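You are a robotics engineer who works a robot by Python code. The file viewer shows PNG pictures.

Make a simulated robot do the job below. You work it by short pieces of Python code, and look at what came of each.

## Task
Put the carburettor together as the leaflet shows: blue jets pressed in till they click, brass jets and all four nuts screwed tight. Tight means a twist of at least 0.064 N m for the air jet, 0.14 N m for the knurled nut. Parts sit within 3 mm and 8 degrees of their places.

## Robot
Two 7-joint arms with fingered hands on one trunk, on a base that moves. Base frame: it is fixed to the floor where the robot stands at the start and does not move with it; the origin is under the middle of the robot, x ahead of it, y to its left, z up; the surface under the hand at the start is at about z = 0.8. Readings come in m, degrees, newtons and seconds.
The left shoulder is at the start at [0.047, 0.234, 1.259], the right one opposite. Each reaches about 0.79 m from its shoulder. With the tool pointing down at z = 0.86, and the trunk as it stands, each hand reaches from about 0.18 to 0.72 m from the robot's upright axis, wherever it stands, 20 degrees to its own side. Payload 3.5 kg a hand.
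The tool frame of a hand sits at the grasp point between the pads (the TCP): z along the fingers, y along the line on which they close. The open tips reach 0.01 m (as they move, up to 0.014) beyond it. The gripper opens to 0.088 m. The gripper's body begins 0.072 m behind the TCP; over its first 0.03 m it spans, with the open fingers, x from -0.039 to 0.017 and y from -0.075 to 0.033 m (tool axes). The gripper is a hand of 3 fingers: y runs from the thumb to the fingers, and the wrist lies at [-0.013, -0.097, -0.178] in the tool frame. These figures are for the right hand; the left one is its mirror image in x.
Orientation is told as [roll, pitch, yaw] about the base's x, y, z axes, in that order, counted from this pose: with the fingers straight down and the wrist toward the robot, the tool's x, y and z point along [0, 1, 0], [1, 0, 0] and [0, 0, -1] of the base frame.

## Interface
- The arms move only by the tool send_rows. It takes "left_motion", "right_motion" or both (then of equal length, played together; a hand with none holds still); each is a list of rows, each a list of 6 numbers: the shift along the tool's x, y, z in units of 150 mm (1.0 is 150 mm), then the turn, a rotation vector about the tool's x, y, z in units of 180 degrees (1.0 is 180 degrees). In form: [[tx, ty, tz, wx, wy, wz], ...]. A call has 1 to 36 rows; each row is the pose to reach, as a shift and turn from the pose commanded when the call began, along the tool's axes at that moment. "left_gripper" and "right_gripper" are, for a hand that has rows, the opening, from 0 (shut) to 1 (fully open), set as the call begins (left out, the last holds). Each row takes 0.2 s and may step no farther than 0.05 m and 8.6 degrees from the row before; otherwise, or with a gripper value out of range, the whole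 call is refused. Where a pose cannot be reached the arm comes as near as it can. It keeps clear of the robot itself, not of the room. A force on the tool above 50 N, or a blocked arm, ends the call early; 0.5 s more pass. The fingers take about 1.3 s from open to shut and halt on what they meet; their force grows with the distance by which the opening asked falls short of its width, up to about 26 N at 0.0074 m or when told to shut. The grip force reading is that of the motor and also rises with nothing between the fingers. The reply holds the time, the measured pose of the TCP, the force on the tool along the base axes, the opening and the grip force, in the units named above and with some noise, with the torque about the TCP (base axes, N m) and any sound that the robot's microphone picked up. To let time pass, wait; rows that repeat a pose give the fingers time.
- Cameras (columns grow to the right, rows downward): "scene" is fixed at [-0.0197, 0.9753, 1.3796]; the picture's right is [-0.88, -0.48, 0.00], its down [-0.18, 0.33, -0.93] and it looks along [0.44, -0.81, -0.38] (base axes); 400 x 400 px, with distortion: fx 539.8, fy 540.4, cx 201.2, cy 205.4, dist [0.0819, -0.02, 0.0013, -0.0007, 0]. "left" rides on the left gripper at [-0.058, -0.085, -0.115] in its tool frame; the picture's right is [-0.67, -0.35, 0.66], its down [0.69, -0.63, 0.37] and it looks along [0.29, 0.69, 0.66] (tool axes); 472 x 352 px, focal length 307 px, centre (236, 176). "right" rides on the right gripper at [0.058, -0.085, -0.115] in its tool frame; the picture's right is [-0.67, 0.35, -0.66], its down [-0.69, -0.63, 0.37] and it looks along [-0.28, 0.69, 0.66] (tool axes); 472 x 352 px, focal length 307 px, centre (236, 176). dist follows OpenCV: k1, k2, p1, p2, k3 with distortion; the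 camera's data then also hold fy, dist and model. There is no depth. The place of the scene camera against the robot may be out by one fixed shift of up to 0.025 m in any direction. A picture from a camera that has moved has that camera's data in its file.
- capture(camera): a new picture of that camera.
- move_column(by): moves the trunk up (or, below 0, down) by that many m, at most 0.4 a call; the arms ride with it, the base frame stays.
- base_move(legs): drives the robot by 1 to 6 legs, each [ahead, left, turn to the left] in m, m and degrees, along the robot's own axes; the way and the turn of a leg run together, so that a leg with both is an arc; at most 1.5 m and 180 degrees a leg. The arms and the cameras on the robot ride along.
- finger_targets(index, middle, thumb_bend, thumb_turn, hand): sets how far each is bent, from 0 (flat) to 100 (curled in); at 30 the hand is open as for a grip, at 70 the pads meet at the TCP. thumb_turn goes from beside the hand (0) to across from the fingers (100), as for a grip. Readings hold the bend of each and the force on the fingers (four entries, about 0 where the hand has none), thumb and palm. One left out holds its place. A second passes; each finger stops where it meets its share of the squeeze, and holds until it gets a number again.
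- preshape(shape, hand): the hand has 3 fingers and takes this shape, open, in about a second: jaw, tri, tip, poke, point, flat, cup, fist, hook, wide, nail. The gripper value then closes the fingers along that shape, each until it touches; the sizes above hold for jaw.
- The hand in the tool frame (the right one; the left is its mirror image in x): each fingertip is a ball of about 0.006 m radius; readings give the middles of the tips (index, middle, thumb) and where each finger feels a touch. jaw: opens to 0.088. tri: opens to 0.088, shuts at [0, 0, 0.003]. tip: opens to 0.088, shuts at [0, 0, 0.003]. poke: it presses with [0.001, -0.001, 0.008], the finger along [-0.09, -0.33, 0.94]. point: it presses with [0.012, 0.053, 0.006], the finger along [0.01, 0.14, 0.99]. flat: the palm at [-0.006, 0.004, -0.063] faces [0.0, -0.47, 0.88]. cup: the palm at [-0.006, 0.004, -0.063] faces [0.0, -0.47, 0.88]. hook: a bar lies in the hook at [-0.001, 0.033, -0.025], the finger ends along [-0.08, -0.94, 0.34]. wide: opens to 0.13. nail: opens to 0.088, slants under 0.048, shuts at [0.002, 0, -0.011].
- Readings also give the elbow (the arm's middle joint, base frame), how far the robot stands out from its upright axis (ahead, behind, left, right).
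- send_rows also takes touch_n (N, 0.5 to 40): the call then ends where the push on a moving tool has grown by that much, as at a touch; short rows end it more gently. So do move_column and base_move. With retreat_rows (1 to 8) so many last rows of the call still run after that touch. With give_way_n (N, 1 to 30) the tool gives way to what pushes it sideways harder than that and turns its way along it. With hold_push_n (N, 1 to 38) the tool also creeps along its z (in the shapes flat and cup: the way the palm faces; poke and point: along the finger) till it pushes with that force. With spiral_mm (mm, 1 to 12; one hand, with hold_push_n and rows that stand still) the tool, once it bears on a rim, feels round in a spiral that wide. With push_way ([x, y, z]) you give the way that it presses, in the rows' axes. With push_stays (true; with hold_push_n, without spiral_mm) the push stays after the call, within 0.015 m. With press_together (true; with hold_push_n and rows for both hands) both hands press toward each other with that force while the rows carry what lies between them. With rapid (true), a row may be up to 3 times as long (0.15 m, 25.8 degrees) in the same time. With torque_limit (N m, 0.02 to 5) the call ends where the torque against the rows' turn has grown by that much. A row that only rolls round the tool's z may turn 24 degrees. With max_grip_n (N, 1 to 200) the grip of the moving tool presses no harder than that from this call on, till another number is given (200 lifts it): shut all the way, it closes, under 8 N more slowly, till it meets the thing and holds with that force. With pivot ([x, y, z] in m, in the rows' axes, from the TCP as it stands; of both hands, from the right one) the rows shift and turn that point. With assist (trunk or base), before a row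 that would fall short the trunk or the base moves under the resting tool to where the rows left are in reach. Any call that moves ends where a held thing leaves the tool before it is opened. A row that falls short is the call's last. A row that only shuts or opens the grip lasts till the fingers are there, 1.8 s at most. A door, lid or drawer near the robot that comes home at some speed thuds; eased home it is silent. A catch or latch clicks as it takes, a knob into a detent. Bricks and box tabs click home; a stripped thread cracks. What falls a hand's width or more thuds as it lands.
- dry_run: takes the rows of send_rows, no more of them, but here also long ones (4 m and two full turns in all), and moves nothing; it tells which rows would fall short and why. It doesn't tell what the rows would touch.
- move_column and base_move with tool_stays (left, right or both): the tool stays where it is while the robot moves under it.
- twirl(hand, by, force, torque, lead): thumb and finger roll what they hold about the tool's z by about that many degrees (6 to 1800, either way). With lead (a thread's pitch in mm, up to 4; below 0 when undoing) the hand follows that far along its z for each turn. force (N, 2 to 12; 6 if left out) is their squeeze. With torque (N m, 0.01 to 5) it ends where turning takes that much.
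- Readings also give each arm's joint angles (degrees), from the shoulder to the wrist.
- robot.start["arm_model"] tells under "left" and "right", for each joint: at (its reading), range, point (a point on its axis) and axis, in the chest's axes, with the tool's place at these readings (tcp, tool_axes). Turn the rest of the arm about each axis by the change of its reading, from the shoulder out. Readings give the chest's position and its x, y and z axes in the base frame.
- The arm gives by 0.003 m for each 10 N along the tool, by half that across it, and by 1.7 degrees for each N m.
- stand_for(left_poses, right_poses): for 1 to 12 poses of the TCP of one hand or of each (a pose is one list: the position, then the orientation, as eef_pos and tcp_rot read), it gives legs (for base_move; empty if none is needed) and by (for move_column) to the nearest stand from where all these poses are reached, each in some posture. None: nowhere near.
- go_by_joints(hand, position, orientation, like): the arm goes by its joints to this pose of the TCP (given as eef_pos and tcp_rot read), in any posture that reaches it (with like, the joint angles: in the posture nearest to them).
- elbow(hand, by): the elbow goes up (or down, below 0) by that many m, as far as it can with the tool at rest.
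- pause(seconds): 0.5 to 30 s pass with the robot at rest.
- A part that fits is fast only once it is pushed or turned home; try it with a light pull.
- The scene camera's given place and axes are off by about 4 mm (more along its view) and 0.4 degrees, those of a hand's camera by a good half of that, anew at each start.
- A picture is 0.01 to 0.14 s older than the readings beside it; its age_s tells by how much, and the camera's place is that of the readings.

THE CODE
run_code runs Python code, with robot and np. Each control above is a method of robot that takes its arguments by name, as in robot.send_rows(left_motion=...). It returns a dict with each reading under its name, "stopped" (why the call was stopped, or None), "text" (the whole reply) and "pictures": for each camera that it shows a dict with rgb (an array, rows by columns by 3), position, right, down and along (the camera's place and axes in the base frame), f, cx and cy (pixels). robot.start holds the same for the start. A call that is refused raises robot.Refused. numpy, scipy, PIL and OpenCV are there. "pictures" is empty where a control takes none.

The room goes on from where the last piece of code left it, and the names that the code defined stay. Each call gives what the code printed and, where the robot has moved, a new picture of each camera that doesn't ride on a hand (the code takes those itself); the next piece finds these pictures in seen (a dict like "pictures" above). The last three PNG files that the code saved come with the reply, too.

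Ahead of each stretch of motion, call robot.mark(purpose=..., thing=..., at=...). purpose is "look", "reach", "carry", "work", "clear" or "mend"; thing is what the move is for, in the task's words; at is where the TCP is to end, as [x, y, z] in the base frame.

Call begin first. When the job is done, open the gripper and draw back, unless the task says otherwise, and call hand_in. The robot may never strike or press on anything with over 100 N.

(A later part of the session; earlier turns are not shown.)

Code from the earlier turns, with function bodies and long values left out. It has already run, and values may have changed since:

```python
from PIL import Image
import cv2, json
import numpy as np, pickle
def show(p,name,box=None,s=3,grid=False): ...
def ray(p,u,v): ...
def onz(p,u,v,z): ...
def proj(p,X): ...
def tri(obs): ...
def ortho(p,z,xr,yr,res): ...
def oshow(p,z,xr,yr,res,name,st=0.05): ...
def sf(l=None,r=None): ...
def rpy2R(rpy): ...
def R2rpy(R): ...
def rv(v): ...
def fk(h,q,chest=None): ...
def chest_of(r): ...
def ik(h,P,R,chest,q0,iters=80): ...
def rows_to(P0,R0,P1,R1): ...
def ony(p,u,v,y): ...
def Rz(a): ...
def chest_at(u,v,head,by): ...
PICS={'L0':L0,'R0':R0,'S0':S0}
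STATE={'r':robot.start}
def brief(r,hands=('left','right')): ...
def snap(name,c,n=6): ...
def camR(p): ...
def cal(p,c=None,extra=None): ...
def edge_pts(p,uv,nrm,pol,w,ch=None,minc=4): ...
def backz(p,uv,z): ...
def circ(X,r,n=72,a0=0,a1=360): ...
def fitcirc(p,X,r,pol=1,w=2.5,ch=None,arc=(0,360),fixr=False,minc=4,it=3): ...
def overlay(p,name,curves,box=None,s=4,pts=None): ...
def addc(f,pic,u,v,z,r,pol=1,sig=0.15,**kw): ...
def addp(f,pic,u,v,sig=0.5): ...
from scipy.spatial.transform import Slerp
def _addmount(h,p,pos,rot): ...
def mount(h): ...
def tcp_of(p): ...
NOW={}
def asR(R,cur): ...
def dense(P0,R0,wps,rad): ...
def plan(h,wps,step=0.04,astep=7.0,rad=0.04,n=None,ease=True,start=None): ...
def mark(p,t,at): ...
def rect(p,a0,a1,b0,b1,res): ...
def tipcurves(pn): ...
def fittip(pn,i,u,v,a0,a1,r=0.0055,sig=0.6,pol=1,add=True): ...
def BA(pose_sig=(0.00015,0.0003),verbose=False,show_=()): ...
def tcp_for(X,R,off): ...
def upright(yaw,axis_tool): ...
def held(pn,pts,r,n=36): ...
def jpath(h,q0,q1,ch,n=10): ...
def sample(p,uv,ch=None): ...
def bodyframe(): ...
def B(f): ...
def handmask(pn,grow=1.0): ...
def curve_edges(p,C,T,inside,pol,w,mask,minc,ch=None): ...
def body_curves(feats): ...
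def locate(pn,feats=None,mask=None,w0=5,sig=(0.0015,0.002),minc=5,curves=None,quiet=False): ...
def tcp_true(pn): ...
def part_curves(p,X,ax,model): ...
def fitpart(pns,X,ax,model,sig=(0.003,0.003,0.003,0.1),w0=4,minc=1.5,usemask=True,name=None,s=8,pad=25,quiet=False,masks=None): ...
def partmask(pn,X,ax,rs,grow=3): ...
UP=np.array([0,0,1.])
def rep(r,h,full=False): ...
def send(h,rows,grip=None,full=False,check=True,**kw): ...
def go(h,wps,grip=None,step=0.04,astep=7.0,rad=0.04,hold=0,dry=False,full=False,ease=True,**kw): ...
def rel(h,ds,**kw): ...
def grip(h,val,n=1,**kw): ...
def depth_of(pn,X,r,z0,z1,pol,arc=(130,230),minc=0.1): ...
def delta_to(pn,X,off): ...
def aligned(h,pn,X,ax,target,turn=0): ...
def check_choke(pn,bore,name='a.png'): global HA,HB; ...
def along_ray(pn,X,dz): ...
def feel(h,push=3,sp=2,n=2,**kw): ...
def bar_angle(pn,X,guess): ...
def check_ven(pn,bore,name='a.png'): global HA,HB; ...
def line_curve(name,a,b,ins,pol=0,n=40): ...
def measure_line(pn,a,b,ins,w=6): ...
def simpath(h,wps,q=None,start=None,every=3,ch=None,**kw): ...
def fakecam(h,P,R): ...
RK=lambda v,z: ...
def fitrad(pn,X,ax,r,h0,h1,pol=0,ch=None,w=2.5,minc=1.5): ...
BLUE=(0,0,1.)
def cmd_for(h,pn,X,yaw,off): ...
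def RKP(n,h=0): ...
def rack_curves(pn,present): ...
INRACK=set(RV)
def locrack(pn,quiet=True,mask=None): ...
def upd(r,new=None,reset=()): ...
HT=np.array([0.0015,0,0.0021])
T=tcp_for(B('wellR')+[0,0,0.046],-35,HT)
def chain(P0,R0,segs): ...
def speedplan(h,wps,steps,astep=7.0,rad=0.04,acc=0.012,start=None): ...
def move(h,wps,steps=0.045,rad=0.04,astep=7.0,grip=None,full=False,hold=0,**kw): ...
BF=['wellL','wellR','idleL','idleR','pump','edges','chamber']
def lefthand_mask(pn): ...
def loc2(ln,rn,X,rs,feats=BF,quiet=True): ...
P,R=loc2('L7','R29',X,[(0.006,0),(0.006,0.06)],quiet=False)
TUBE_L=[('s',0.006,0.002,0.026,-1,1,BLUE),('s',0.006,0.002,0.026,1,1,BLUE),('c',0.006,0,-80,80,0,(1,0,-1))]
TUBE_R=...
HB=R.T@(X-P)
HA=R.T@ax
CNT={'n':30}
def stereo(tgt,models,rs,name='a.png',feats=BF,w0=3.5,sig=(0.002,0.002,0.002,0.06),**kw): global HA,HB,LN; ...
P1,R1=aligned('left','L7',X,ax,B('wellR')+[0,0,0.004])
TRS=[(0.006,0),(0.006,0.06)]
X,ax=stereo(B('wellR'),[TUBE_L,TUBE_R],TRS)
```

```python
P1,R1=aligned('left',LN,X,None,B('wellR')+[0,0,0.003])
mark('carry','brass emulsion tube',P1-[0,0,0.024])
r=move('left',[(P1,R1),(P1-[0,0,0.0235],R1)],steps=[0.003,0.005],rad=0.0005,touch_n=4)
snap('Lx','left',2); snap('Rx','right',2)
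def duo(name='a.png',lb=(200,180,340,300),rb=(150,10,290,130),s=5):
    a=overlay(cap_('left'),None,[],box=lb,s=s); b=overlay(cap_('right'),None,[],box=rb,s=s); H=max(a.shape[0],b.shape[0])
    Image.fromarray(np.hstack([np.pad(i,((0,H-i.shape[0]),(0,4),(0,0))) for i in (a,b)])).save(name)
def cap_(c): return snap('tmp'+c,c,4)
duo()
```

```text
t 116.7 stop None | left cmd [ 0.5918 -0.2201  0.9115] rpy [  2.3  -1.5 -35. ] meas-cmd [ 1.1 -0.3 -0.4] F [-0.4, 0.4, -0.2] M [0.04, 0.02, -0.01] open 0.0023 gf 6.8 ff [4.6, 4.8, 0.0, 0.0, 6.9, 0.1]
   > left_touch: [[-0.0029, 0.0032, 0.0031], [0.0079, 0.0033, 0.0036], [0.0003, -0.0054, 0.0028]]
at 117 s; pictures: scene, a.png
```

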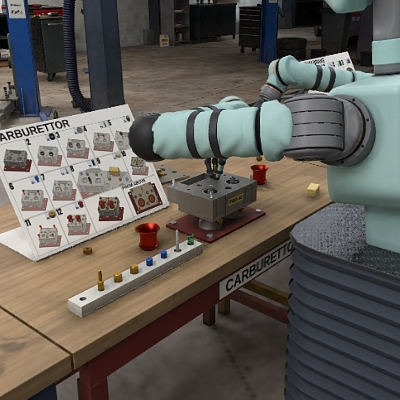

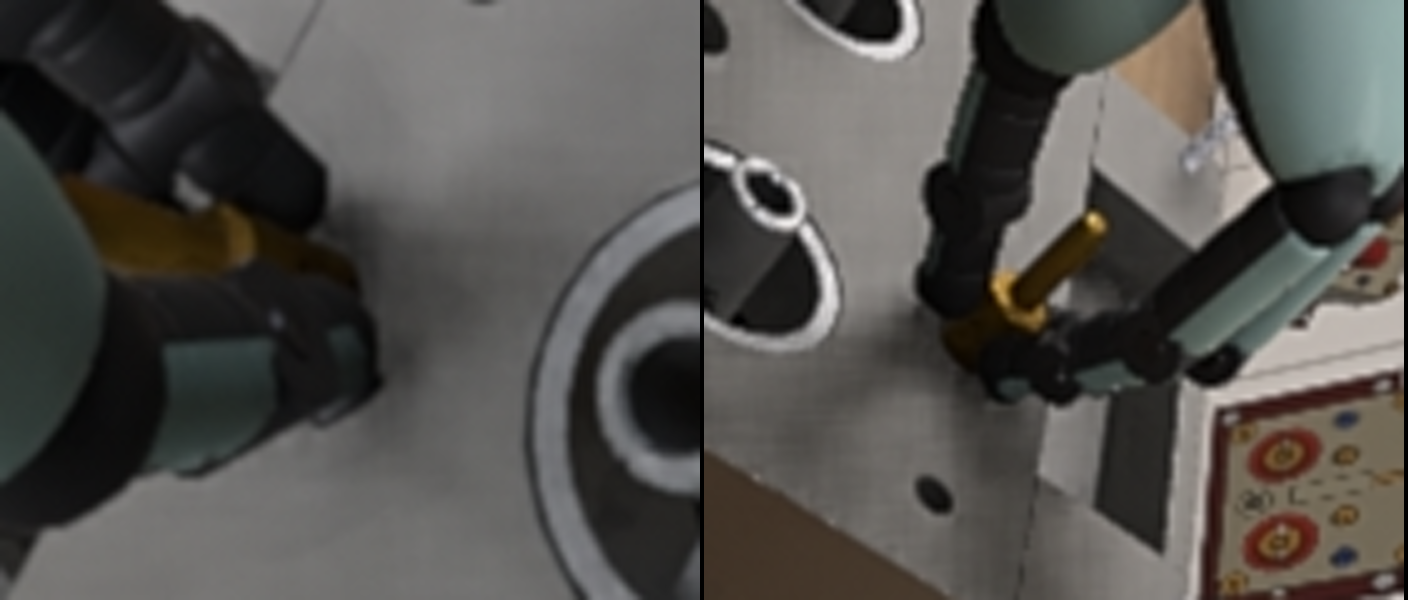

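```python
mark('clear','brass emulsion tube',NOW['left'][0])
r=grip('left',0.33)
duo()
```

```text
t 118.1 stop None | left cmd [ 0.5918 -0.2201  0.9115] rpy [  2.3  -1.5 -35. ] meas-cmd [ 1.3 -0.4  0. ] F [-0.4, -0.1, 0.1] M [0.0, 0.02, 0.01] open 0.0283 gf 0.1 ff [0.1, 0.0, 0.0, 0.0, 0.1, 0.0]
   q [ 83.  40. -73. 115.  71. -92. 100.] elbow [0.5447, 0.1271, 1.1009] tips [[-0.005, 0.0204, 0.0036], [0.0095, 0.0206, 0.0034], [0.0002, -0.0217, 0.0027]] bend [57.0, 57.0, 57.0, 100.0]
   > left_mean force: [0.01, 0.15, 0.14]
at 118 s; pictures: scene, a.png
```

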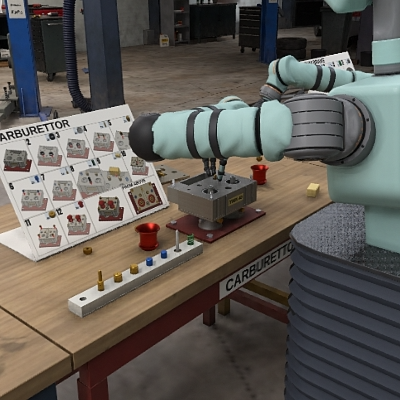

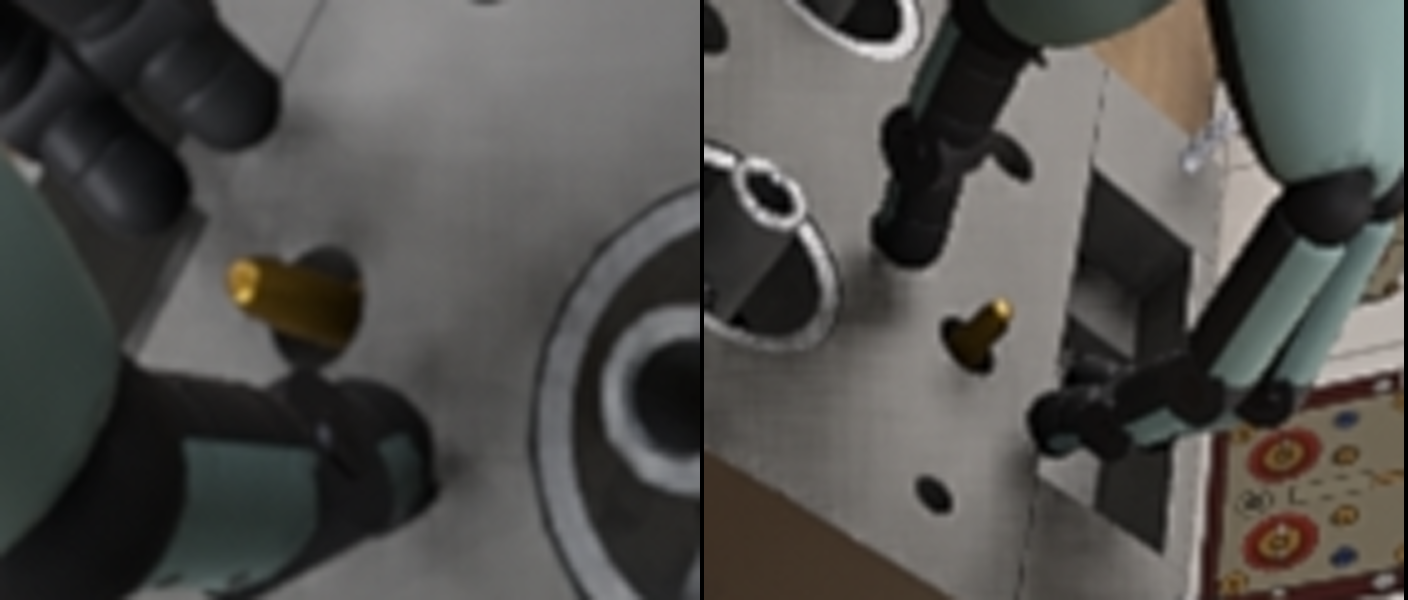

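```python
INRACK.discard('tube1')
locate('tmpleft',feats=BF,quiet=True); locate('tmpright',feats=BF,mask=lefthand_mask('tmpright'),quiet=True)
X,e=tri([(cal('tmpleft'),200+243/5-.5,180+283/5-.5),(cal('tmpright'),150+(1002-704)/5-.5,10+307/5-.5)]); print('tube top',(X-B('wellR'))*1e3,e)
P,R=NOW['left']; G=tcp_for(RKP('tube2',0.014),-22,[0.0015,0,0.003])
mark('reach','brass emulsion tube',G)
r=move('left',[(P+[0,0,0.05],R),(G+[0,0,0.11],-22),(G+[0,0,0.04],-22),(G,-22)],steps=[0.03,0.045,0.03,0.014],rad=[0.025,0.05,0],full=True)
snap('L32','left',6); P,R=locrack('L32'); print('tube in tool',R.T@(RKP('tube2',0.014)-P))
show(PICS['L32'],'a.png',(190,130,400,320),4)
```

```text
tube top [-0.8049 -0.0197 12.1877] [array([0., 0.]), array([ 0., -0.])]
t 123.2 stop None | left cmd [0.5897 0.2593 0.8418] rpy [ -0.  -0. -22.] meas-cmd [0.4 0.2 0.9] F [0.5, -0.6, -0.1] M [-0.03, -0.03, 0.02] open 0.0286 gf 0.1 ff [0.1, 0.0, 0.0, 0.1, 0.0, 0.0]
   q [ 46. 113. -80. 117.  68.  -8.  33.] elbow [0.3127, 0.3754, 1.2284] tips [[-0.005, 0.0204, 0.0036], [0.0095, 0.0206, 0.0034], [0.0002, -0.0217, 0.0027]] bend [57.0, 57.0, 57.0, 100.0]
L32 true-cmd [ 0.5 -0.4  2.2] [ -0.13   0.06 -22.01]
tube in tool [ 0.0015 -0.0008  0.0056]
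at 123 s; pictures: scene, a.png
```

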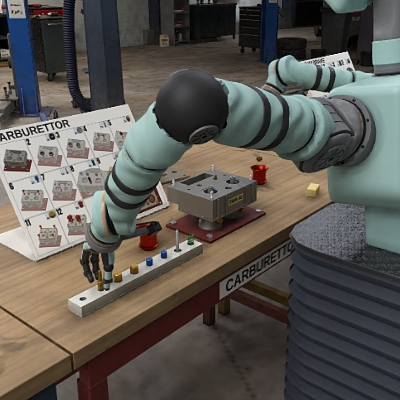

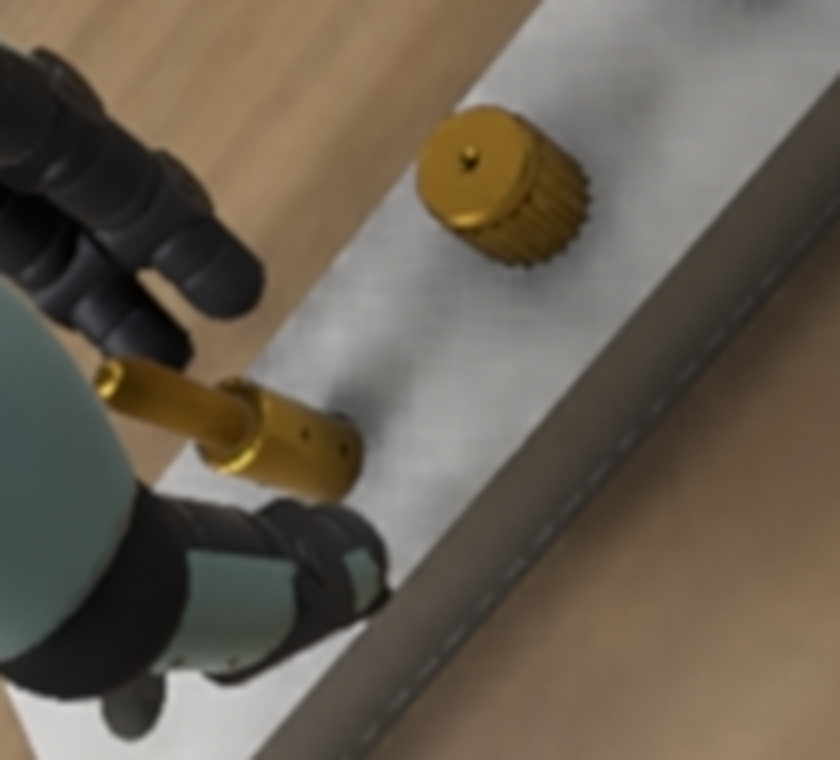

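```python
def close_at(h,d,force,n=4,val=0):
    P,R=NOW[h]; row=[float(x) for x in rows_to(P,R,P+d,R)]
    return send(h,[row]*n,val,True,False,max_grip_n=force)
d=delta_to('L32',RKP('tube2',0.014),[0.0015,0,0.003]); print(d)
mark('reach','brass emulsion tube',NOW['left'][0]+d)
r=close_at('left',d,10,5)
HB=np.array([0.0005,-0.0005,0.0335]); HA=np.array([0.02,0.015,-1.]); HA/=np.linalg.norm(HA)
P,R=NOW['left']; Rw=upright(-35,-HA); T=tcp_for(B('wellL')+[0,0,0.007],Rw,HB)
mark('carry','brass emulsion tube',T-[0,0,0.027])
r=move('left',[(P+[0,0,0.028],R),(P+[0,0,0.135],R),(T+[0,0,0.035],Rw),(T,Rw)],steps=[0.012,0.045,0.045,0.015],rad=[0,0.05,0.02],full=True)
INRACK.discard('tube2')
X,ax=stereo(B('wellL'),[TUBE_L,TUBE_R],TRS,feats=['wellL','idleL','idleR','pump','edges','chamber'],w0=5,sig=(0.003,0.003,0.003,0.1))
```

```text
[-0.0007  0.0003 -0.0026]
t 124.6 stop None | left cmd [0.5894 0.2593 0.8394] rpy [ -0.  -0. -22.] meas-cmd [ 1.1 -0.9  0.7] F [-1.4, 0.1, -0.1] M [-0.02, -0.02, 0.04] open 0.0026 gf 9.6 ff [2.7, 2.7, 0.0, 0.1, 4.6, 0.0]
   q [ 46. 113. -81. 117.  65.  -8.  36.] elbow [0.315, 0.37, 1.231] tips [[-0.0051, 0.0075, 0.0031], [0.009, 0.0086, 0.003], [-0.0002, -0.0088, 0.0029]] bend [68.0, 67.0, 69.0, 100.0]
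   > left_mean force: [-0.28, -0.15, 0.14]
   > left_touch: [[-0.0019, 0.0052, 0.003], [0.006, 0.0052, 0.0037], [0.0015, -0.0038, 0.0029]]
t 129.4 stop None | left cmd [ 0.605  -0.158   0.9394] rpy [  1.2  -0.9 -35. ] meas-cmd [ 0.8  1.6 -1. ] F [0.9, -0.4, 0.2] M [0.02, -0.01, 0.02] open 0.0043 gf 9.5 ff [5.6, 7.9, 0.0, 0.0, 7.8, 0.0]
   q [ 77.  52. -64. 122.  75. -91.  91.] elbow [0.5288, 0.195, 1.106] tips [[-0.0046, 0.0046, 0.0015], [0.0096, 0.0086, 0.0034], [-0.0006, -0.007, 0.0019]] bend [71.0, 67.0, 69.0, 100.0]
   > left_touch: [[-0.0016, 0.0041, 0.0033], [0.0072, 0.0073, 0.0029], [0.002, -0.0032, 0.0021]]
true-cmd [ 0.3  1.2 -0.6] [  1.32  -0.97 -34.81]
part [ 0.6087 -0.1552  0.9061] tilt [ 1.42 -0.47] sd [0.1  0.09 0.17] [0.57 0.4 ] [(8, 0.22), (17, 0.02), (15, -0.04), (17, 0.04), (17, 0.08), (16, -0.31), (0, None), (8, -0.06)]
L32 to target [3.33 2.53 6.77] in tool [ 2.5  1.4 32.8] [1.7 2.4]
at 129 s; pictures: scene, a.png
```

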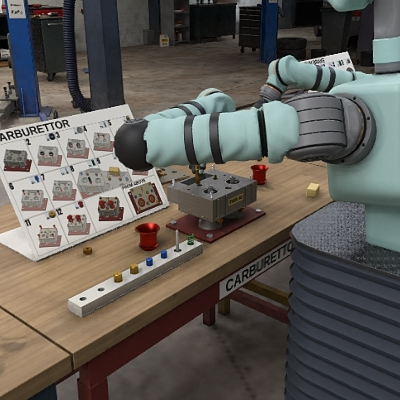

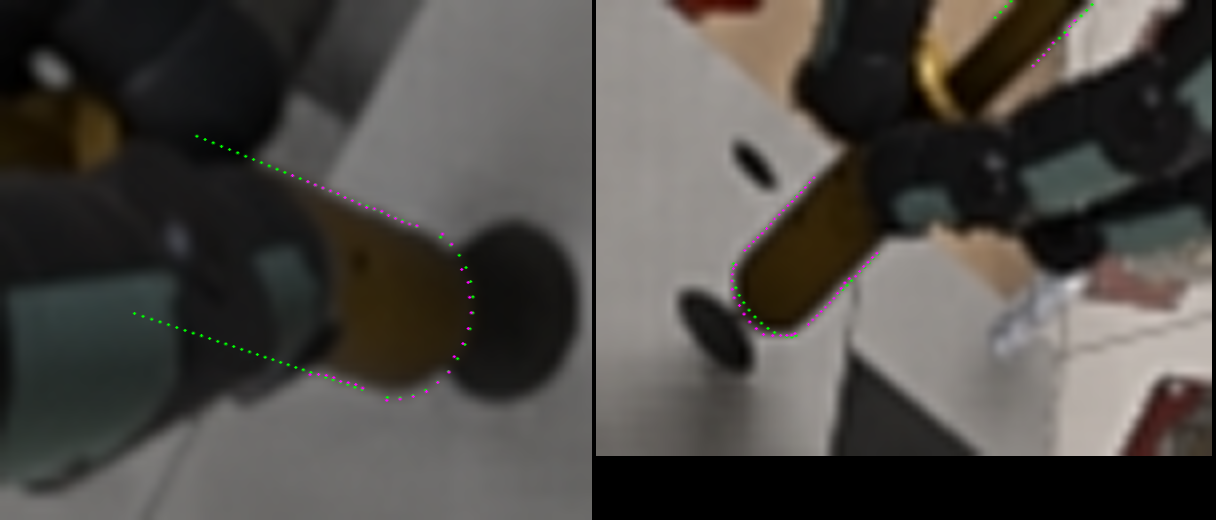

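```python
P1,R1=aligned('left',LN,X,ax,B('wellL')+[0,0,0.0035])
mark('carry','brass emulsion tube',P1-[0,0,0.024])
r=move('left',[(P1+[0,0,0.001],R1),(P1,R1)],steps=0.005,rad=0.0005)
FL=['wellL','idleL','idleR','pump','edges','chamber']
X,ax=stereo(B('wellL'),[TUBE_L,TUBE_R],TRS,feats=FL)
e=X-B('wellL')
if np.linalg.norm(e[:2])<0.0018:
    P1,R1=aligned('left',LN,X,None,B('wellL')+[0,0,min(e[2]-0.0005,0.0025)])
    r=move('left',[(P1,R1),(P1-[0,0,0.0225],R1)],steps=[0.003,0.005],rad=0.0005,touch_n=4); duo('b.png',rb=(150,0,290,120))
```

```text
t 130.4 stop None | left cmd [ 0.601  -0.1604  0.9357] rpy [  1.6  -2.3 -35. ] meas-cmd [ 0.7 -0.5 -1.1] F [-0.5, -0.2, -0.1] M [0.01, 0.01, -0.01] open 0.0034 gf 10.2 ff [7.3, 9.1, 0.0, 0.0, 7.5, 0.0]
   > left_touch: [[-0.0014, 0.0047, 0.0035], [0.0071, 0.0074, 0.0034], [0.001, -0.0025, 0.0031]]
true-cmd [ 0.1 -0.1 -0.1] [  1.66  -2.26 -34.83]
part [ 0.6044 -0.159   0.9036] tilt [1.58 0.15] sd [0.11 0.1  0.19] [0.75 0.45] [(8, 0.23), (15, 0.1), (9, -0.01), (17, 0.08), (17, 0.07), (5, 0.13), (3, 0.08), (11, 0.02)]
L33 to target [-0.91 -1.28  4.26] in tool [ 2.2  0.6 32.2] [2.7 3.5]
t 132.0 stop None | left cmd [ 0.6021 -0.1592  0.9114] rpy [  1.6  -2.3 -35. ] meas-cmd [ 0.6 -0.4 -0. ] F [-0.7, -1.3, 0.3] M [-0.03, 0.0, -0.01] open 0.0033 gf 9.8 ff [6.0, 8.3, 0.1, 0.1, 8.3, 0.0]
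   > left_touch: [[-0.0014, 0.0037, 0.0036], [0.0065, 0.0068, 0.0032], [0.001, -0.0023, 0.002]]
at 132 s; pictures: scene, a.png, b.png
```

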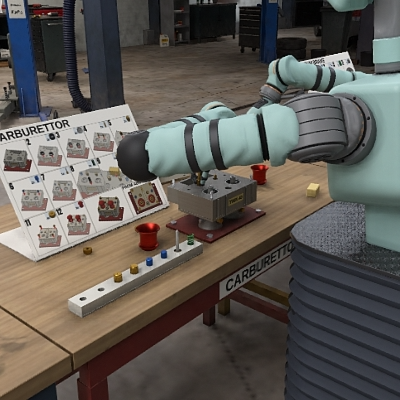

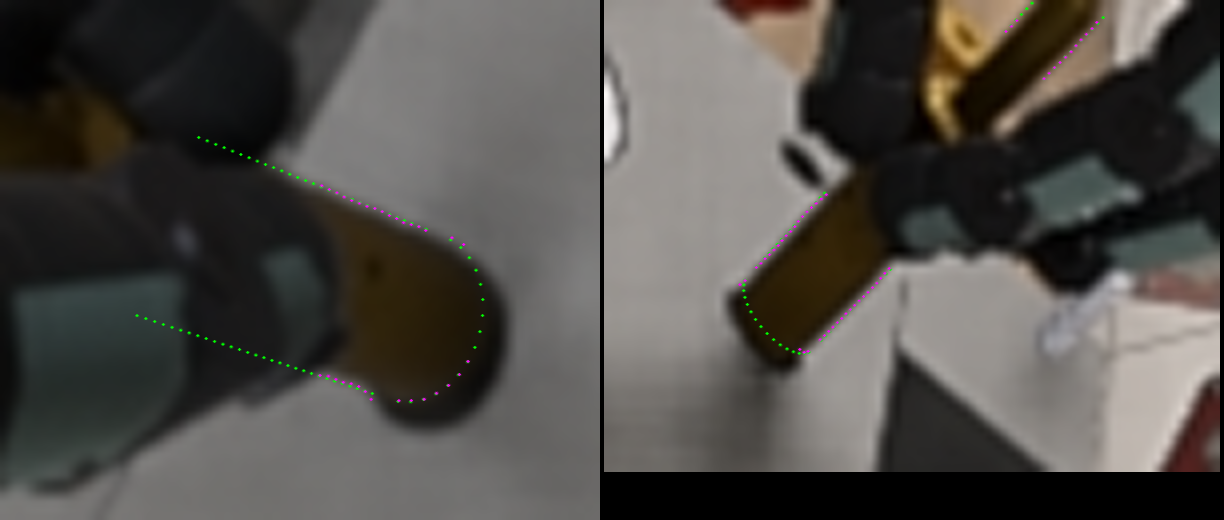

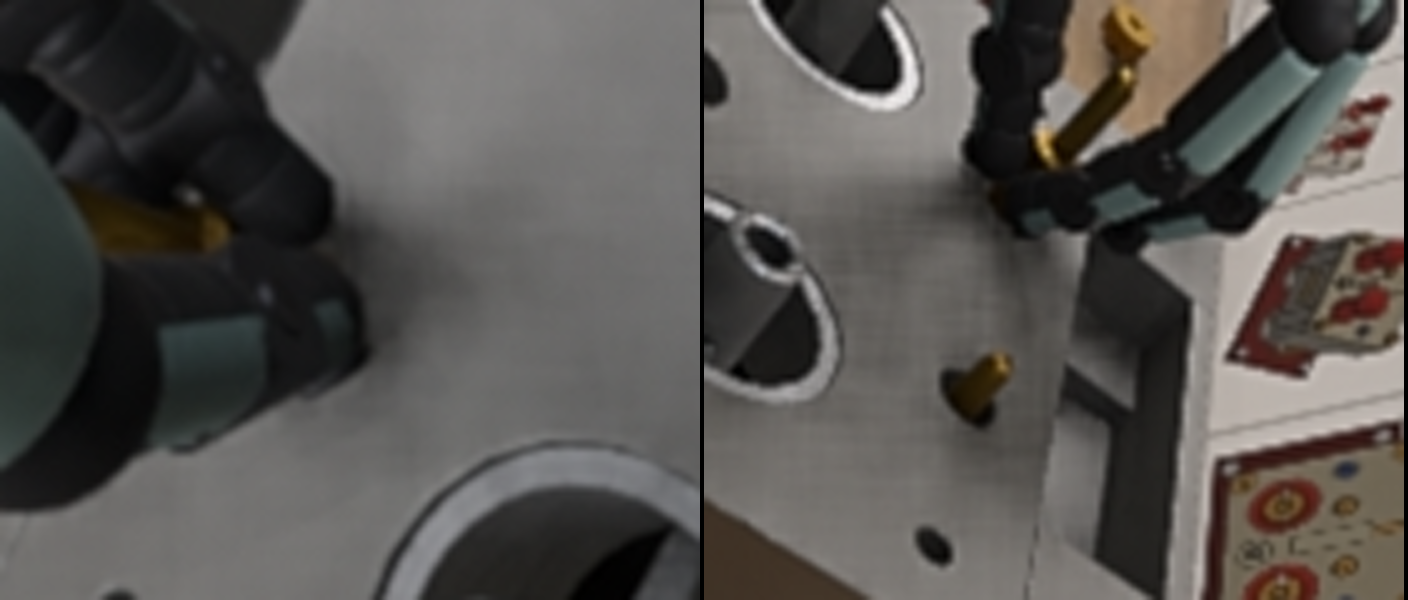

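```python
mark('clear','brass emulsion tube',NOW['left'][0])
r=grip('left',0.33)
duo('a.png',rb=(150,0,290,120))
locate('tmpleft',feats=FL,quiet=True); locate('tmpright',feats=FL,mask=lefthand_mask('tmpright'),quiet=True)
TOP=[('s',0.0034,-0.006,-0.0015,-1,1,BLUE),('s',0.0034,-0.006,-0.0015,1,1,BLUE),('c',0.0034,-0.001,100,260,1,BLUE)]
for w in ['wellL']: X,ax=fitpart(['tmpleft','tmpright'],B(w)+[0,0,0.012],UP,TOP,sig=(0.001,0.001,0.003,0.001),name='b.png',pad=10); print(w,(X-B(w))*1e3)
X,ax=fitpart(['tmpright'],B('wellR')+[0,0,0.012],UP,TOP,sig=(0.0004,0.0004,0.003,0.001)); print('wellR',(X-B('wellR'))*1e3)
```

```text
t 133.7 stop None | left cmd [ 0.6021 -0.1592  0.9114] rpy [  1.6  -2.3 -35. ] meas-cmd [ 0.8 -0.1  0.1] F [0.3, 0.3, 0.5] M [0.02, 0.0, -0.04] open 0.0302 gf 0.0 ff [0.0, 0.0, 0.1, 0.1, 0.3, 0.0]
   q [ 73.  51. -66. 123.  68. -90.  92.] elbow [0.5217, 0.1954, 1.086] tips [[-0.0046, 0.0212, 0.0037], [0.0095, 0.0196, 0.0024], [0.0003, -0.0223, 0.0016]] bend [56.0, 57.0, 55.0, 100.0]
   > left_mean force: [-0.44, -0.5, 0.12]
part [ 0.6049 -0.1579  0.91  ] tilt [-0.  0.] sd [0.12 0.07 0.14] [0.06 0.06] [(3, -0.03), (4, -0.11), (13, 0.09), (5, 0.04), (5, 0.08), (16, -0.01)]
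wellL [-0.485  -0.1386 10.6794]
part [ 0.5924 -0.2183  0.9107] tilt [-0. -0.] sd [0.23 0.34 0.38] [0.06 0.06] [(5, -0.03), (5, 0.03), (15, 0.39)]
wellR [-0.0493  0.0294 11.4051]
at 134 s; pictures: scene, a.png, b.png
```

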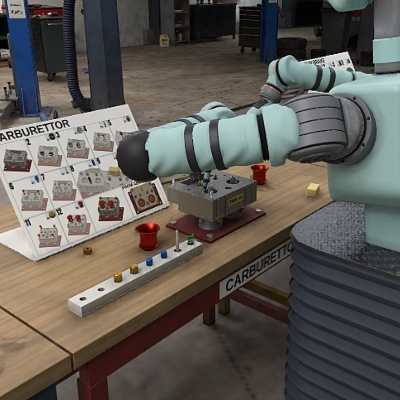

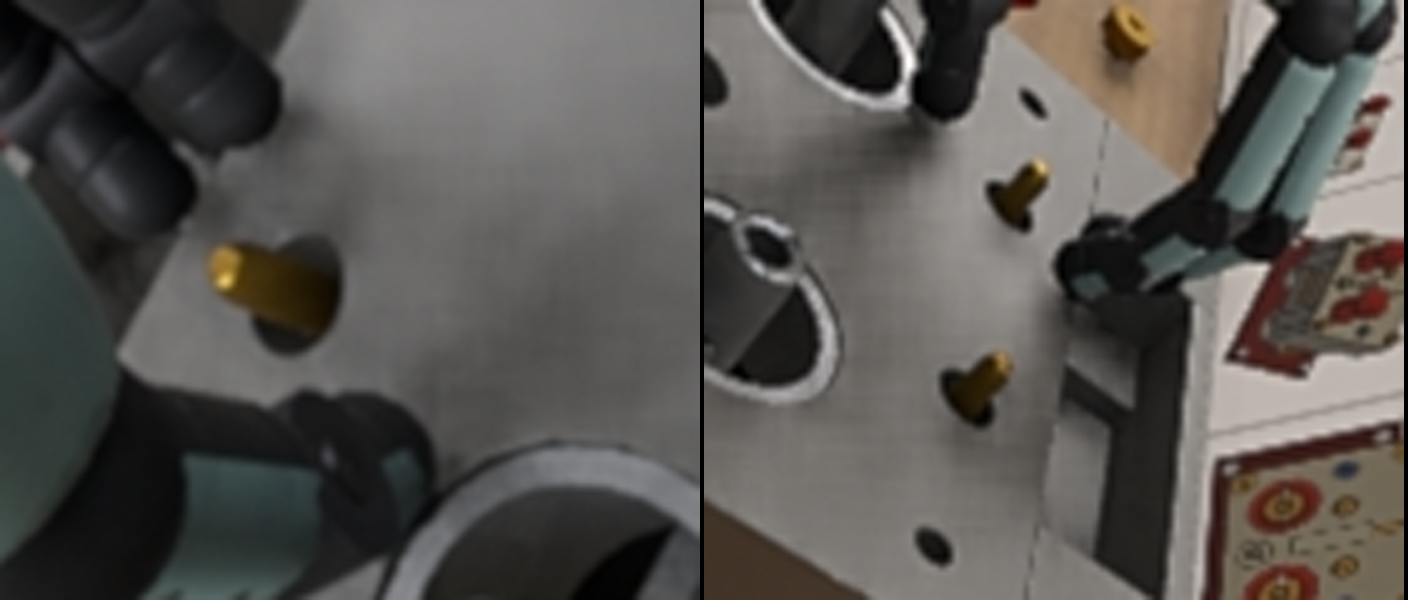

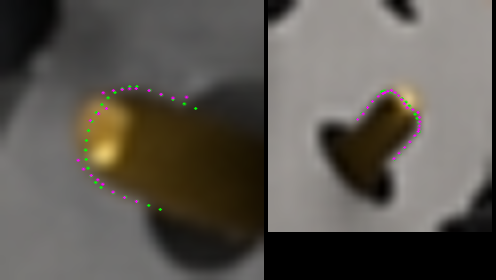

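```python
P,R=NOW['left']; G=tcp_for(RKP('air1',0.010),-20,[0,0,0.003])
mark('reach','brass air jet',G)
r=move('left',[(P+[0,0,0.05],R),(G+[0,0,0.11],-20),(G+[0,0,0.035],-20)],steps=[0.03,0.045,0.03],rad=[0.025,0.05],full=True)
r=upd(robot.preshape(shape='tip',hand='left')); rep(r,'left',True)
snap('L34','left',6); P,R=locrack('L34'); print('jet in tool',R.T@(RKP('air1',0.010)-P))
overlay('L34','a.png',tipcurves('L34'),s=3)
```

```text
t 137.9 stop None | left cmd [0.5809 0.2181 0.8723] rpy [ -0.   0. -20.] meas-cmd [-0.9 -1.4 -0.4] F [0.5, 0.1, -1.0] M [-0.01, 0.01, 0.01] open 0.0296 gf 0.1 ff [0.0, 0.0, 0.0, 0.0, 0.0, 0.0]
   q [ 46. 116. -75. 127.  54. -19.  59.] elbow [0.3094, 0.3705, 1.2438] tips [[-0.0046, 0.0212, 0.0037], [0.0095, 0.0196, 0.0024], [-0.0003, -0.0213, 0.0018]] bend [56.0, 57.0, 56.0, 100.0]
t 138.8 stop None | left cmd [0.5809 0.2181 0.8723] rpy [ -0.   0. -20.] meas-cmd [-0.9 -1.4 -0.4] F [0.7, 0.2, -0.6] M [0.0, 0.03, -0.03] open 0.0878 gf 0.0 ff [0.1, 0.1, 0.1, 0.1, 0.0, 0.1]
   q [ 46. 116. -75. 127.  54. -18.  59.] elbow [0.3064, 0.3702, 1.2439] tips [[-0.0008, 0.0485, 0.0026], [0.0079, -0.0019, -0.036], [0.0006, -0.0497, 0.0012]] bend [31.0, 90.0, 33.0, 98.0]
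L34 true-cmd [-1.1 -1.3  0.2] [ -0.16   0.2  -20.12]
jet in tool [0.0022 0.0009 0.038 ]
at 139 s; pictures: scene, a.png
```

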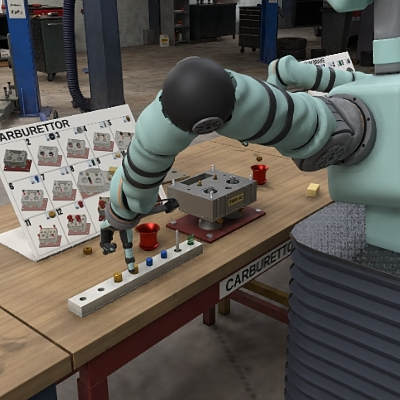

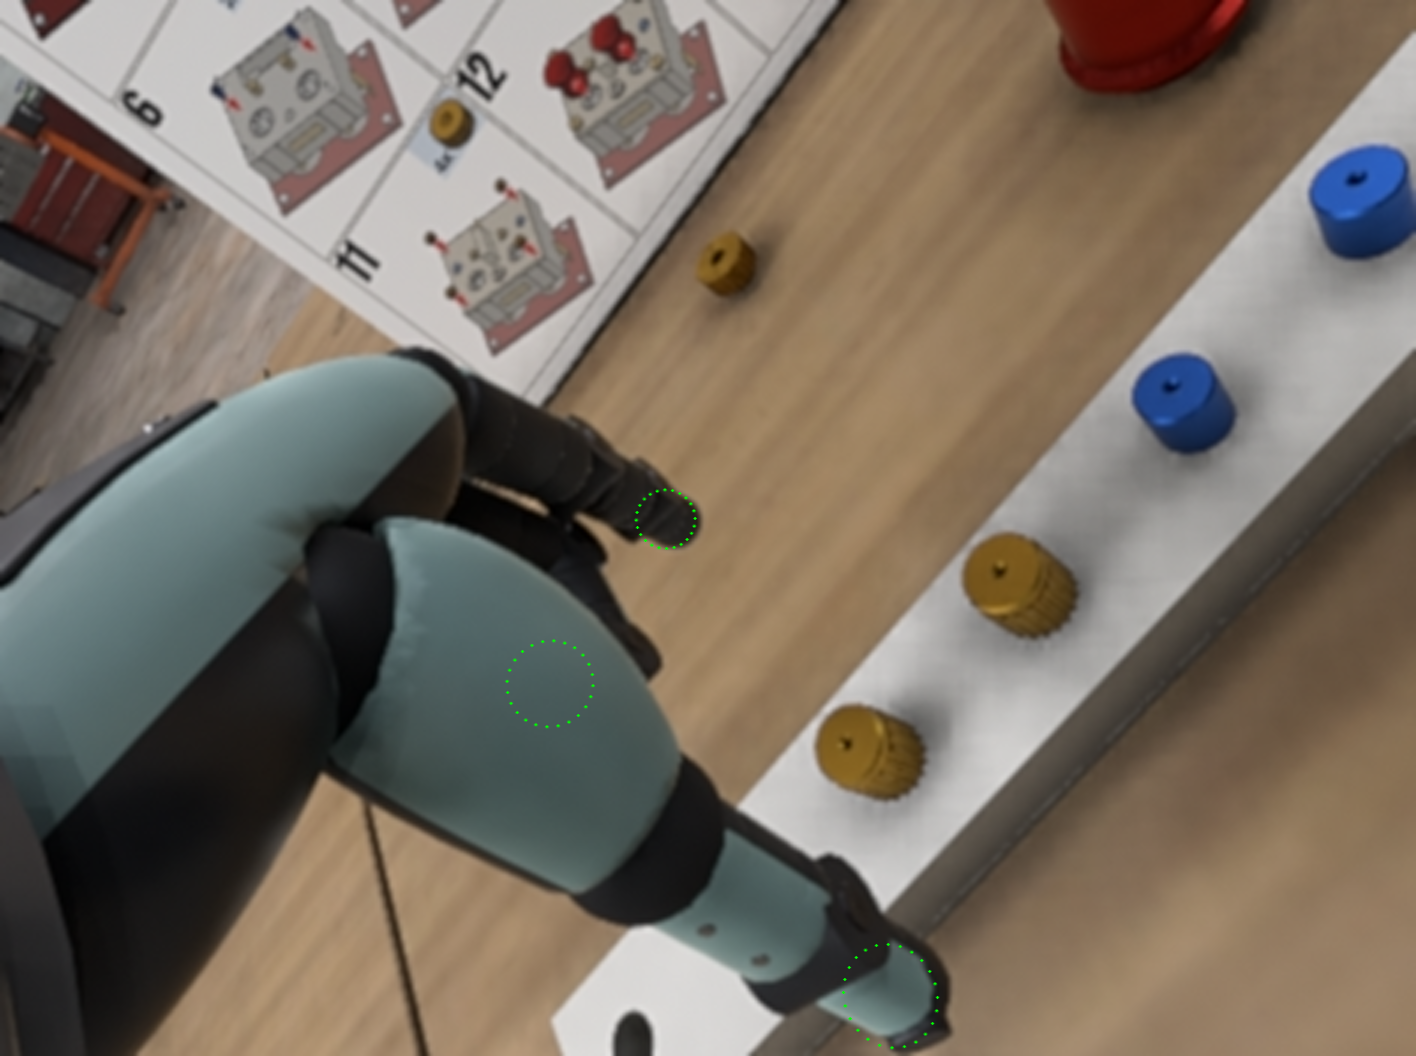

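```python
G,Rg=cmd_for('left','L34',RKP('air1',0.010),-20,[0,0,0.003])
mark('reach','brass air jet',G)
r=move('left',[(G+[0,0,0.018],Rg),(G,Rg)],steps=0.012,rad=0.006,grip=0.33,full=True)
snap('L35','left',6); P,R=locrack('L35'); print('jet in tool',R.T@(RKP('air1',0.010)-P))
overlay('L35','a.png',tipcurves('L35'),box=(190,160,340,310),s=6)
```

```text
t 140.3 stop None | left cmd [0.5826 0.2197 0.8375] rpy [  0.1  -0.2 -19.9] meas-cmd [ 1.  -0.6  1.2] F [0.1, -0.9, 0.4] M [0.04, -0.05, 0.02] open 0.0313 gf 1.3 ff [0.0, 0.0, 0.1, 0.0, 0.0, 0.1]
   q [ 45. 111. -78. 124.  36. -18.  73.] elbow [0.3232, 0.3751, 1.2202] tips [[-0.0005, 0.0203, 0.0031], [0.0075, -0.0036, -0.0395], [0.0006, -0.0224, 0.0017]] bend [57.0, 93.0, 55.0, 100.0]
L35 true-cmd [ 0.3 -0.2  0.6] [  0.01  -0.17 -20.22]
jet in tool [-0.0015 -0.0012  0.0037]
at 140 s; pictures: scene, a.png
```

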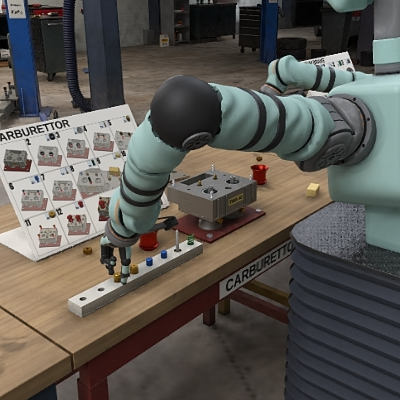

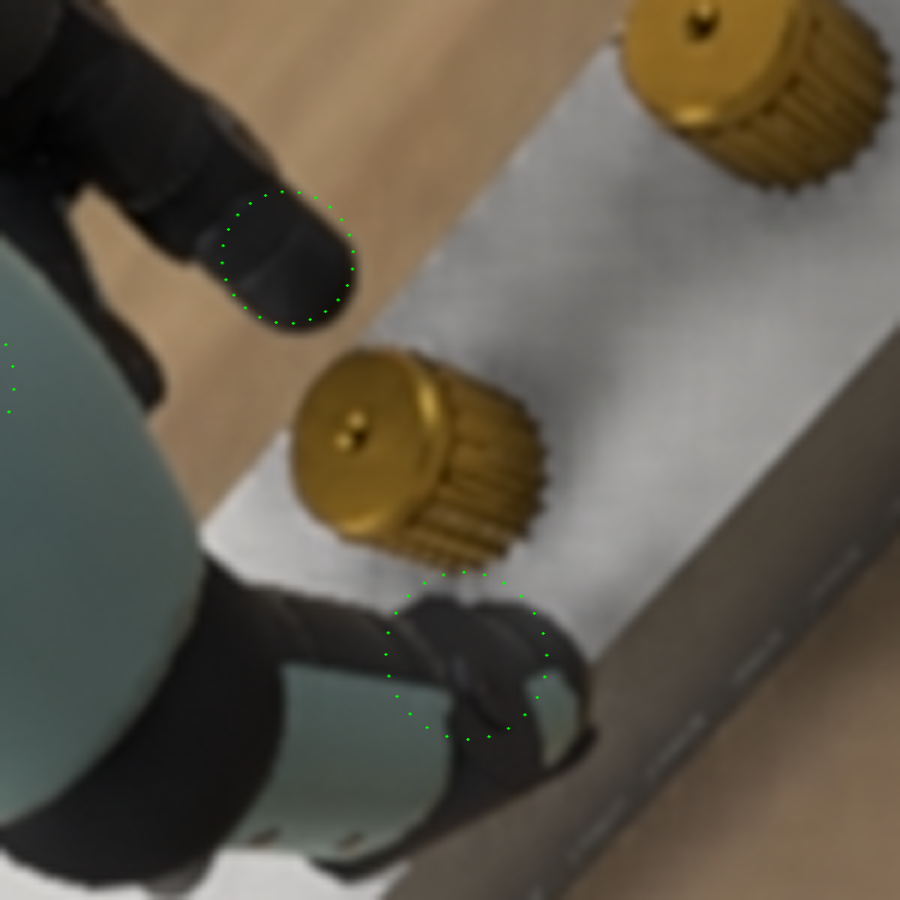

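```python
d=delta_to('L35',RKP('air1',0.010),[0,-0.0005,0.003])*0.6
mark('reach','brass air jet',NOW['left'][0]+d)
r=close_at('left',d,9,5)
snap('L36','left',4); INRACK.discard('air1'); P,R=locrack('L36'); HB=R.T@(RKP('air1',0)-P); print('head bottom in tool',HB); HA=np.array([0,0,-1.])
P,R=NOW['left']; T=tcp_for(B('wellR')+[0,0,0.032],-35,HB)
mark('carry','brass air jet',T-[0,0,0.028])
r=move('left',[(P+[0,0,0.02],R),(P+[0,0,0.135],R),(T+[0,0,0.025],-35),(T,-35)],steps=[0.012,0.045,0.045,0.015],rad=[0,0.05,0.02],full=True)
snap('L37','left',8); snap('R37','right',8); CNT['n']=37
a=overlay('L37',None,[],box=(210,180,340,300),s=7); b=overlay('R37',None,[],box=(170,10,290,130),s=7); Image.fromarray(np.hstack([a,b])).save('a.png')
```

```text
t 141.8 stop None | left cmd [0.5821 0.219  0.8371] rpy [  0.1  -0.2 -20. ] meas-cmd [ 1.2 -0.1 -0.3] F [-0.3, -0.6, 0.2] M [0.0, 0.03, 0.0] open 0.0127 gf 8.6 ff [7.7, 0.0, 0.1, 0.0, 7.8, 0.1]
   q [ 45. 111. -78. 124.  36. -18.  74.] elbow [0.3232, 0.3751, 1.2202] tips [[-0.0009, 0.0105, 0.003], [0.0075, -0.0034, -0.0428], [0.0004, -0.0129, 0.0021]] bend [66.0, 95.0, 64.0, 100.0]
   > left_mean force: [0.11, -0.24, 0.08]
   > left_touch: [[0.0001, 0.0079, 0.0026], -, [-0.0005, -0.0098, 0.0017]]
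L36 true-cmd [-0.1 -0.9  1. ] [  0.14  -0.07 -20.14]
head bottom in tool [ 0.0001 -0.0009  0.0136]
t 146.1 stop None | left cmd [ 0.5933 -0.2192  0.9447] rpy [  0.  -0. -35.] meas-cmd [ 0.5 -0.7 -0.9] F [-0.2, -0.3, -0.4] M [0.01, 0.02, 0.0] open 0.0105 gf 8.7 ff [7.9, 0.1, 0.0, 0.0, 8.0, 0.0]
   q [ 82.  41. -66. 116.  78. -96.  97.] elbow [0.5463, 0.1332, 1.1007] tips [[-0.0004, 0.0103, 0.0037], [0.007, -0.0015, -0.049], [0.0002, -0.012, 0.0013]] bend [65.0, 100.0, 64.0, 100.0]
   > left_touch: [[0.0001, 0.0078, 0.0031], -, [-0.0013, -0.0077, 0.0012]]
at 146 s; pictures: scene, a.png
```

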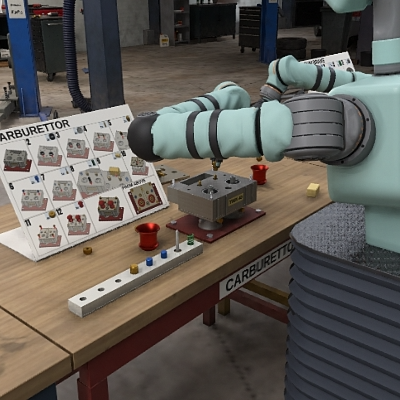

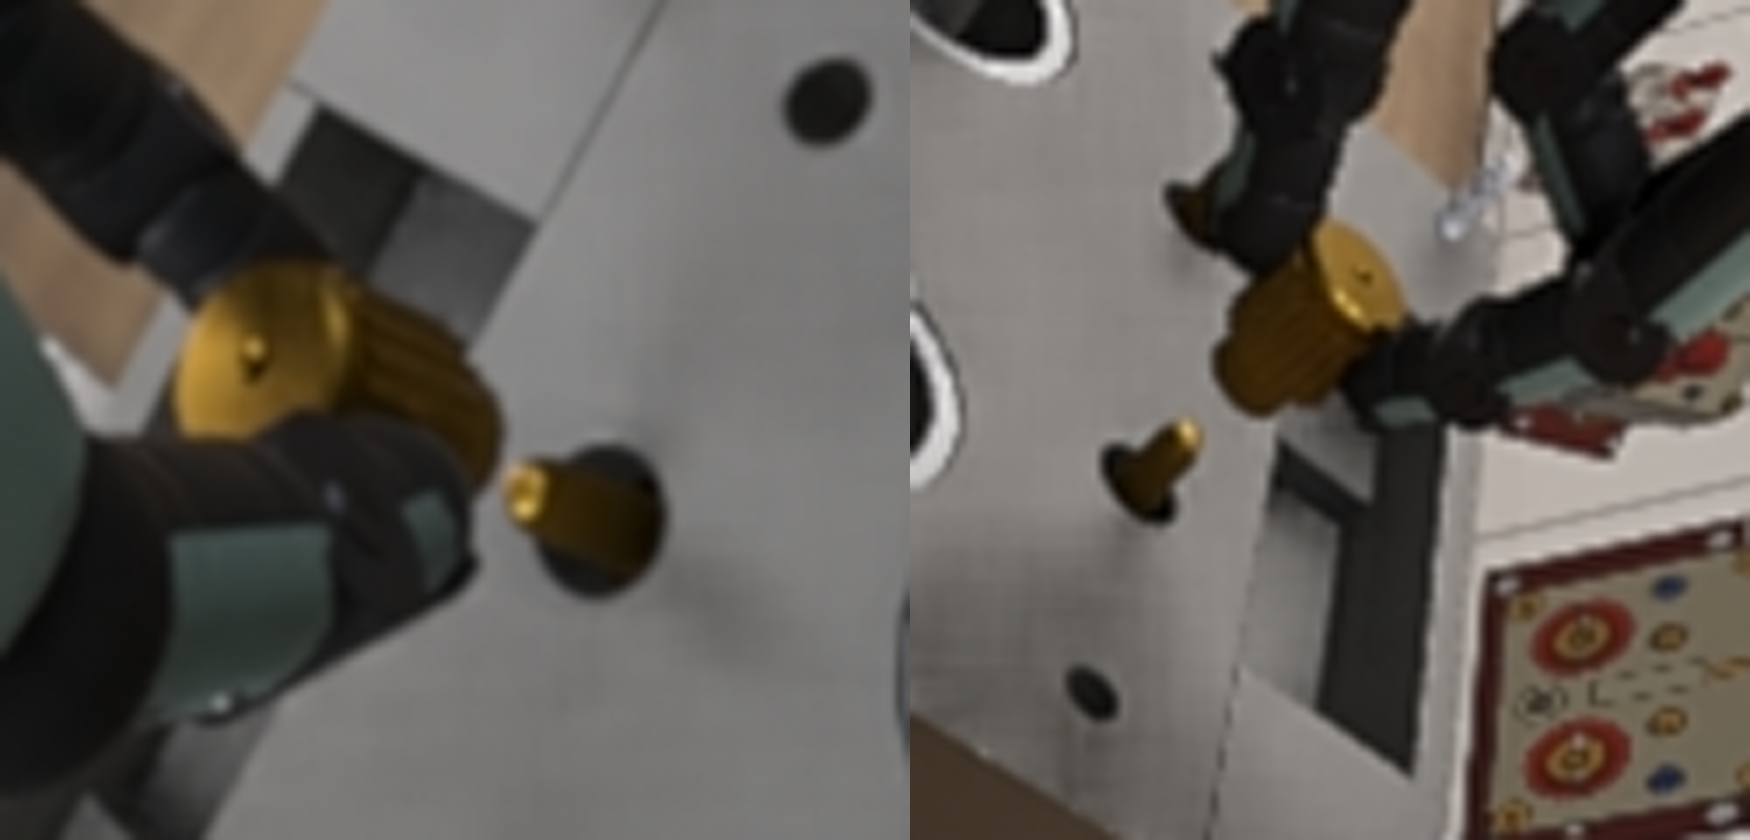

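```python
JRS=[(0.0085,-0.01),(0.0085,0.015)]; FR=['idleL','idleR','pump','edges','chamber']
P,R=tcp_of(PICS['L37']); P,R=loc2('L37','R37',P+R@HB,JRS,FR,quiet=False)
Xt,e=tri([(cal('L37'),210+255/7-.5,180+357/7-.5),(cal('R37'),170+(1361-910)/7-.5,10+274/7-.5)]); print('dimple',(Xt-B('wellR'))*1e3,e)
RB=(1,0,-1)
def jetmodels(Ls):
    JL=[('c',0.008,0.0143,-110,-20,-1,RB),('c',0.008,0.0143,110,250,-1,RB),('c',0.008,0.0,-60,-10,0,RB),('c',0.006,-Ls,-60,20,1,BLUE),('s',0.008,0.001,0.006,1,1,BLUE)]
    JL=[('c',0.008,0.0143,110,250,-1,RB),('c',0.006,-Ls,-20,70,1,BLUE),('s',0.008,0.001,0.006,1,1,BLUE)]
    JR=[('c',0.008,0.0143,150,250,-1,RB),('s',0.008,0.0005,0.005,-1,1,BLUE),('c',0.006,-Ls,-80,80,1,BLUE),('s',0.006,-Ls+0.0005,-0.004,1,1,BLUE),('s',0.006,-Ls+0.0005,-0.004,-1,1,BLUE)]
    return [JL,JR]
for Ls in [0.007,0.008,0.009,0.010]:
    X,ax=fitpart(['L37','R37'],Xt-[0,0,0.015],UP,jetmodels(Ls),sig=(0.002,0.002,0.002,0.1),name='a.png',w0=3,s=10,pad=12,usemask=False); print(Ls,(X-B('wellR'))*1e3,(X+ax*0.015-Xt)*1e3)
```

```text
L37 cam adj mm [-1.35 -0.25 -0.66] deg [-0.01  0.04  0.14] {'idleR': (30, 0.08), 'right': (30, 0.45), 'far': (9, 0.2), 'chn': (15, 0.04), 'chL': (12, 0.05), 'chR': (12, 0.04)}
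R37 cam adj mm [ 0.16 -0.39  1.41] deg [-0.16  0.01 -0.1 ] {'idleL': (14, 0.13), 'idleR': (30, 0.05), 'pump': (30, 0.14), 'left': (10, 0.15), 'right': (40, 0.1), 'near': (17, 0.11), 'far': (9, 0.92), 'chn': (9, 0.3), 'chf': (20, 0.15), 'chR': (12, 0.09)}
true-cmd [-0.6 -1.  -1.4] [  0.16  -0.16 -34.93]
dimple [-0.434  -2.3463 47.0261] [array([0., 0.]), array([ 0., -0.])]
part [ 0.5914 -0.2202  0.9316] tilt [-1.23 -2.33] sd [0.11 0.09 0.16] [0.9  0.81] [(11, -0.05), (9, 0.04), (6, -0.16), (9, -0.64), (4, -0.12), (16, -0.26), (4, 0.08), (5, 0.34)]
0.007 [-1.0802 -1.8032 32.2415] [-0.9677 -0.0669  0.1995]
part [ 0.5914 -0.2201  0.9321] tilt [-4.33 -2.52] sd [0.11 0.08 0.13] [0.72 0.63] [(11, 0.03), (9, 0.02), (6, -0.2), (7, -0.11), (4, 0.01), (16, 0.04), (3, 0.35), (5, -0.02)]
0.008 [-1.1089 -1.7712 32.7582] [-1.8089 -0.0843  0.6746]
part [ 0.591  -0.2201  0.933 ] tilt [-7.71 -1.7 ] sd [0.15 0.08 0.17] [0.74 0.57] [(11, 0.05), (9, -0.0), (6, -0.19), (5, 0.74), (4, 0.45), (16, 0.17), (2, 0.57), (4, -0.24)]
0.009 [-1.4778 -1.768  33.6493] [-3.0635  0.133   1.4799]
part [ 0.5904 -0.2201  0.9342] tilt [-10.71  -0.7 ] sd [0.15 0.07 0.18] [0.59 0.47] [(12, 0.03), (9, 0.05), (6, -0.15), (1, -0.85), (3, 1.06), (16, 0.1), (1, 0.64), (5, -0.28)]
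0.01 [-2.1083 -1.7577 34.8265] [-4.4776  0.4061  2.5349]
at 146 s; pictures: a.png
```

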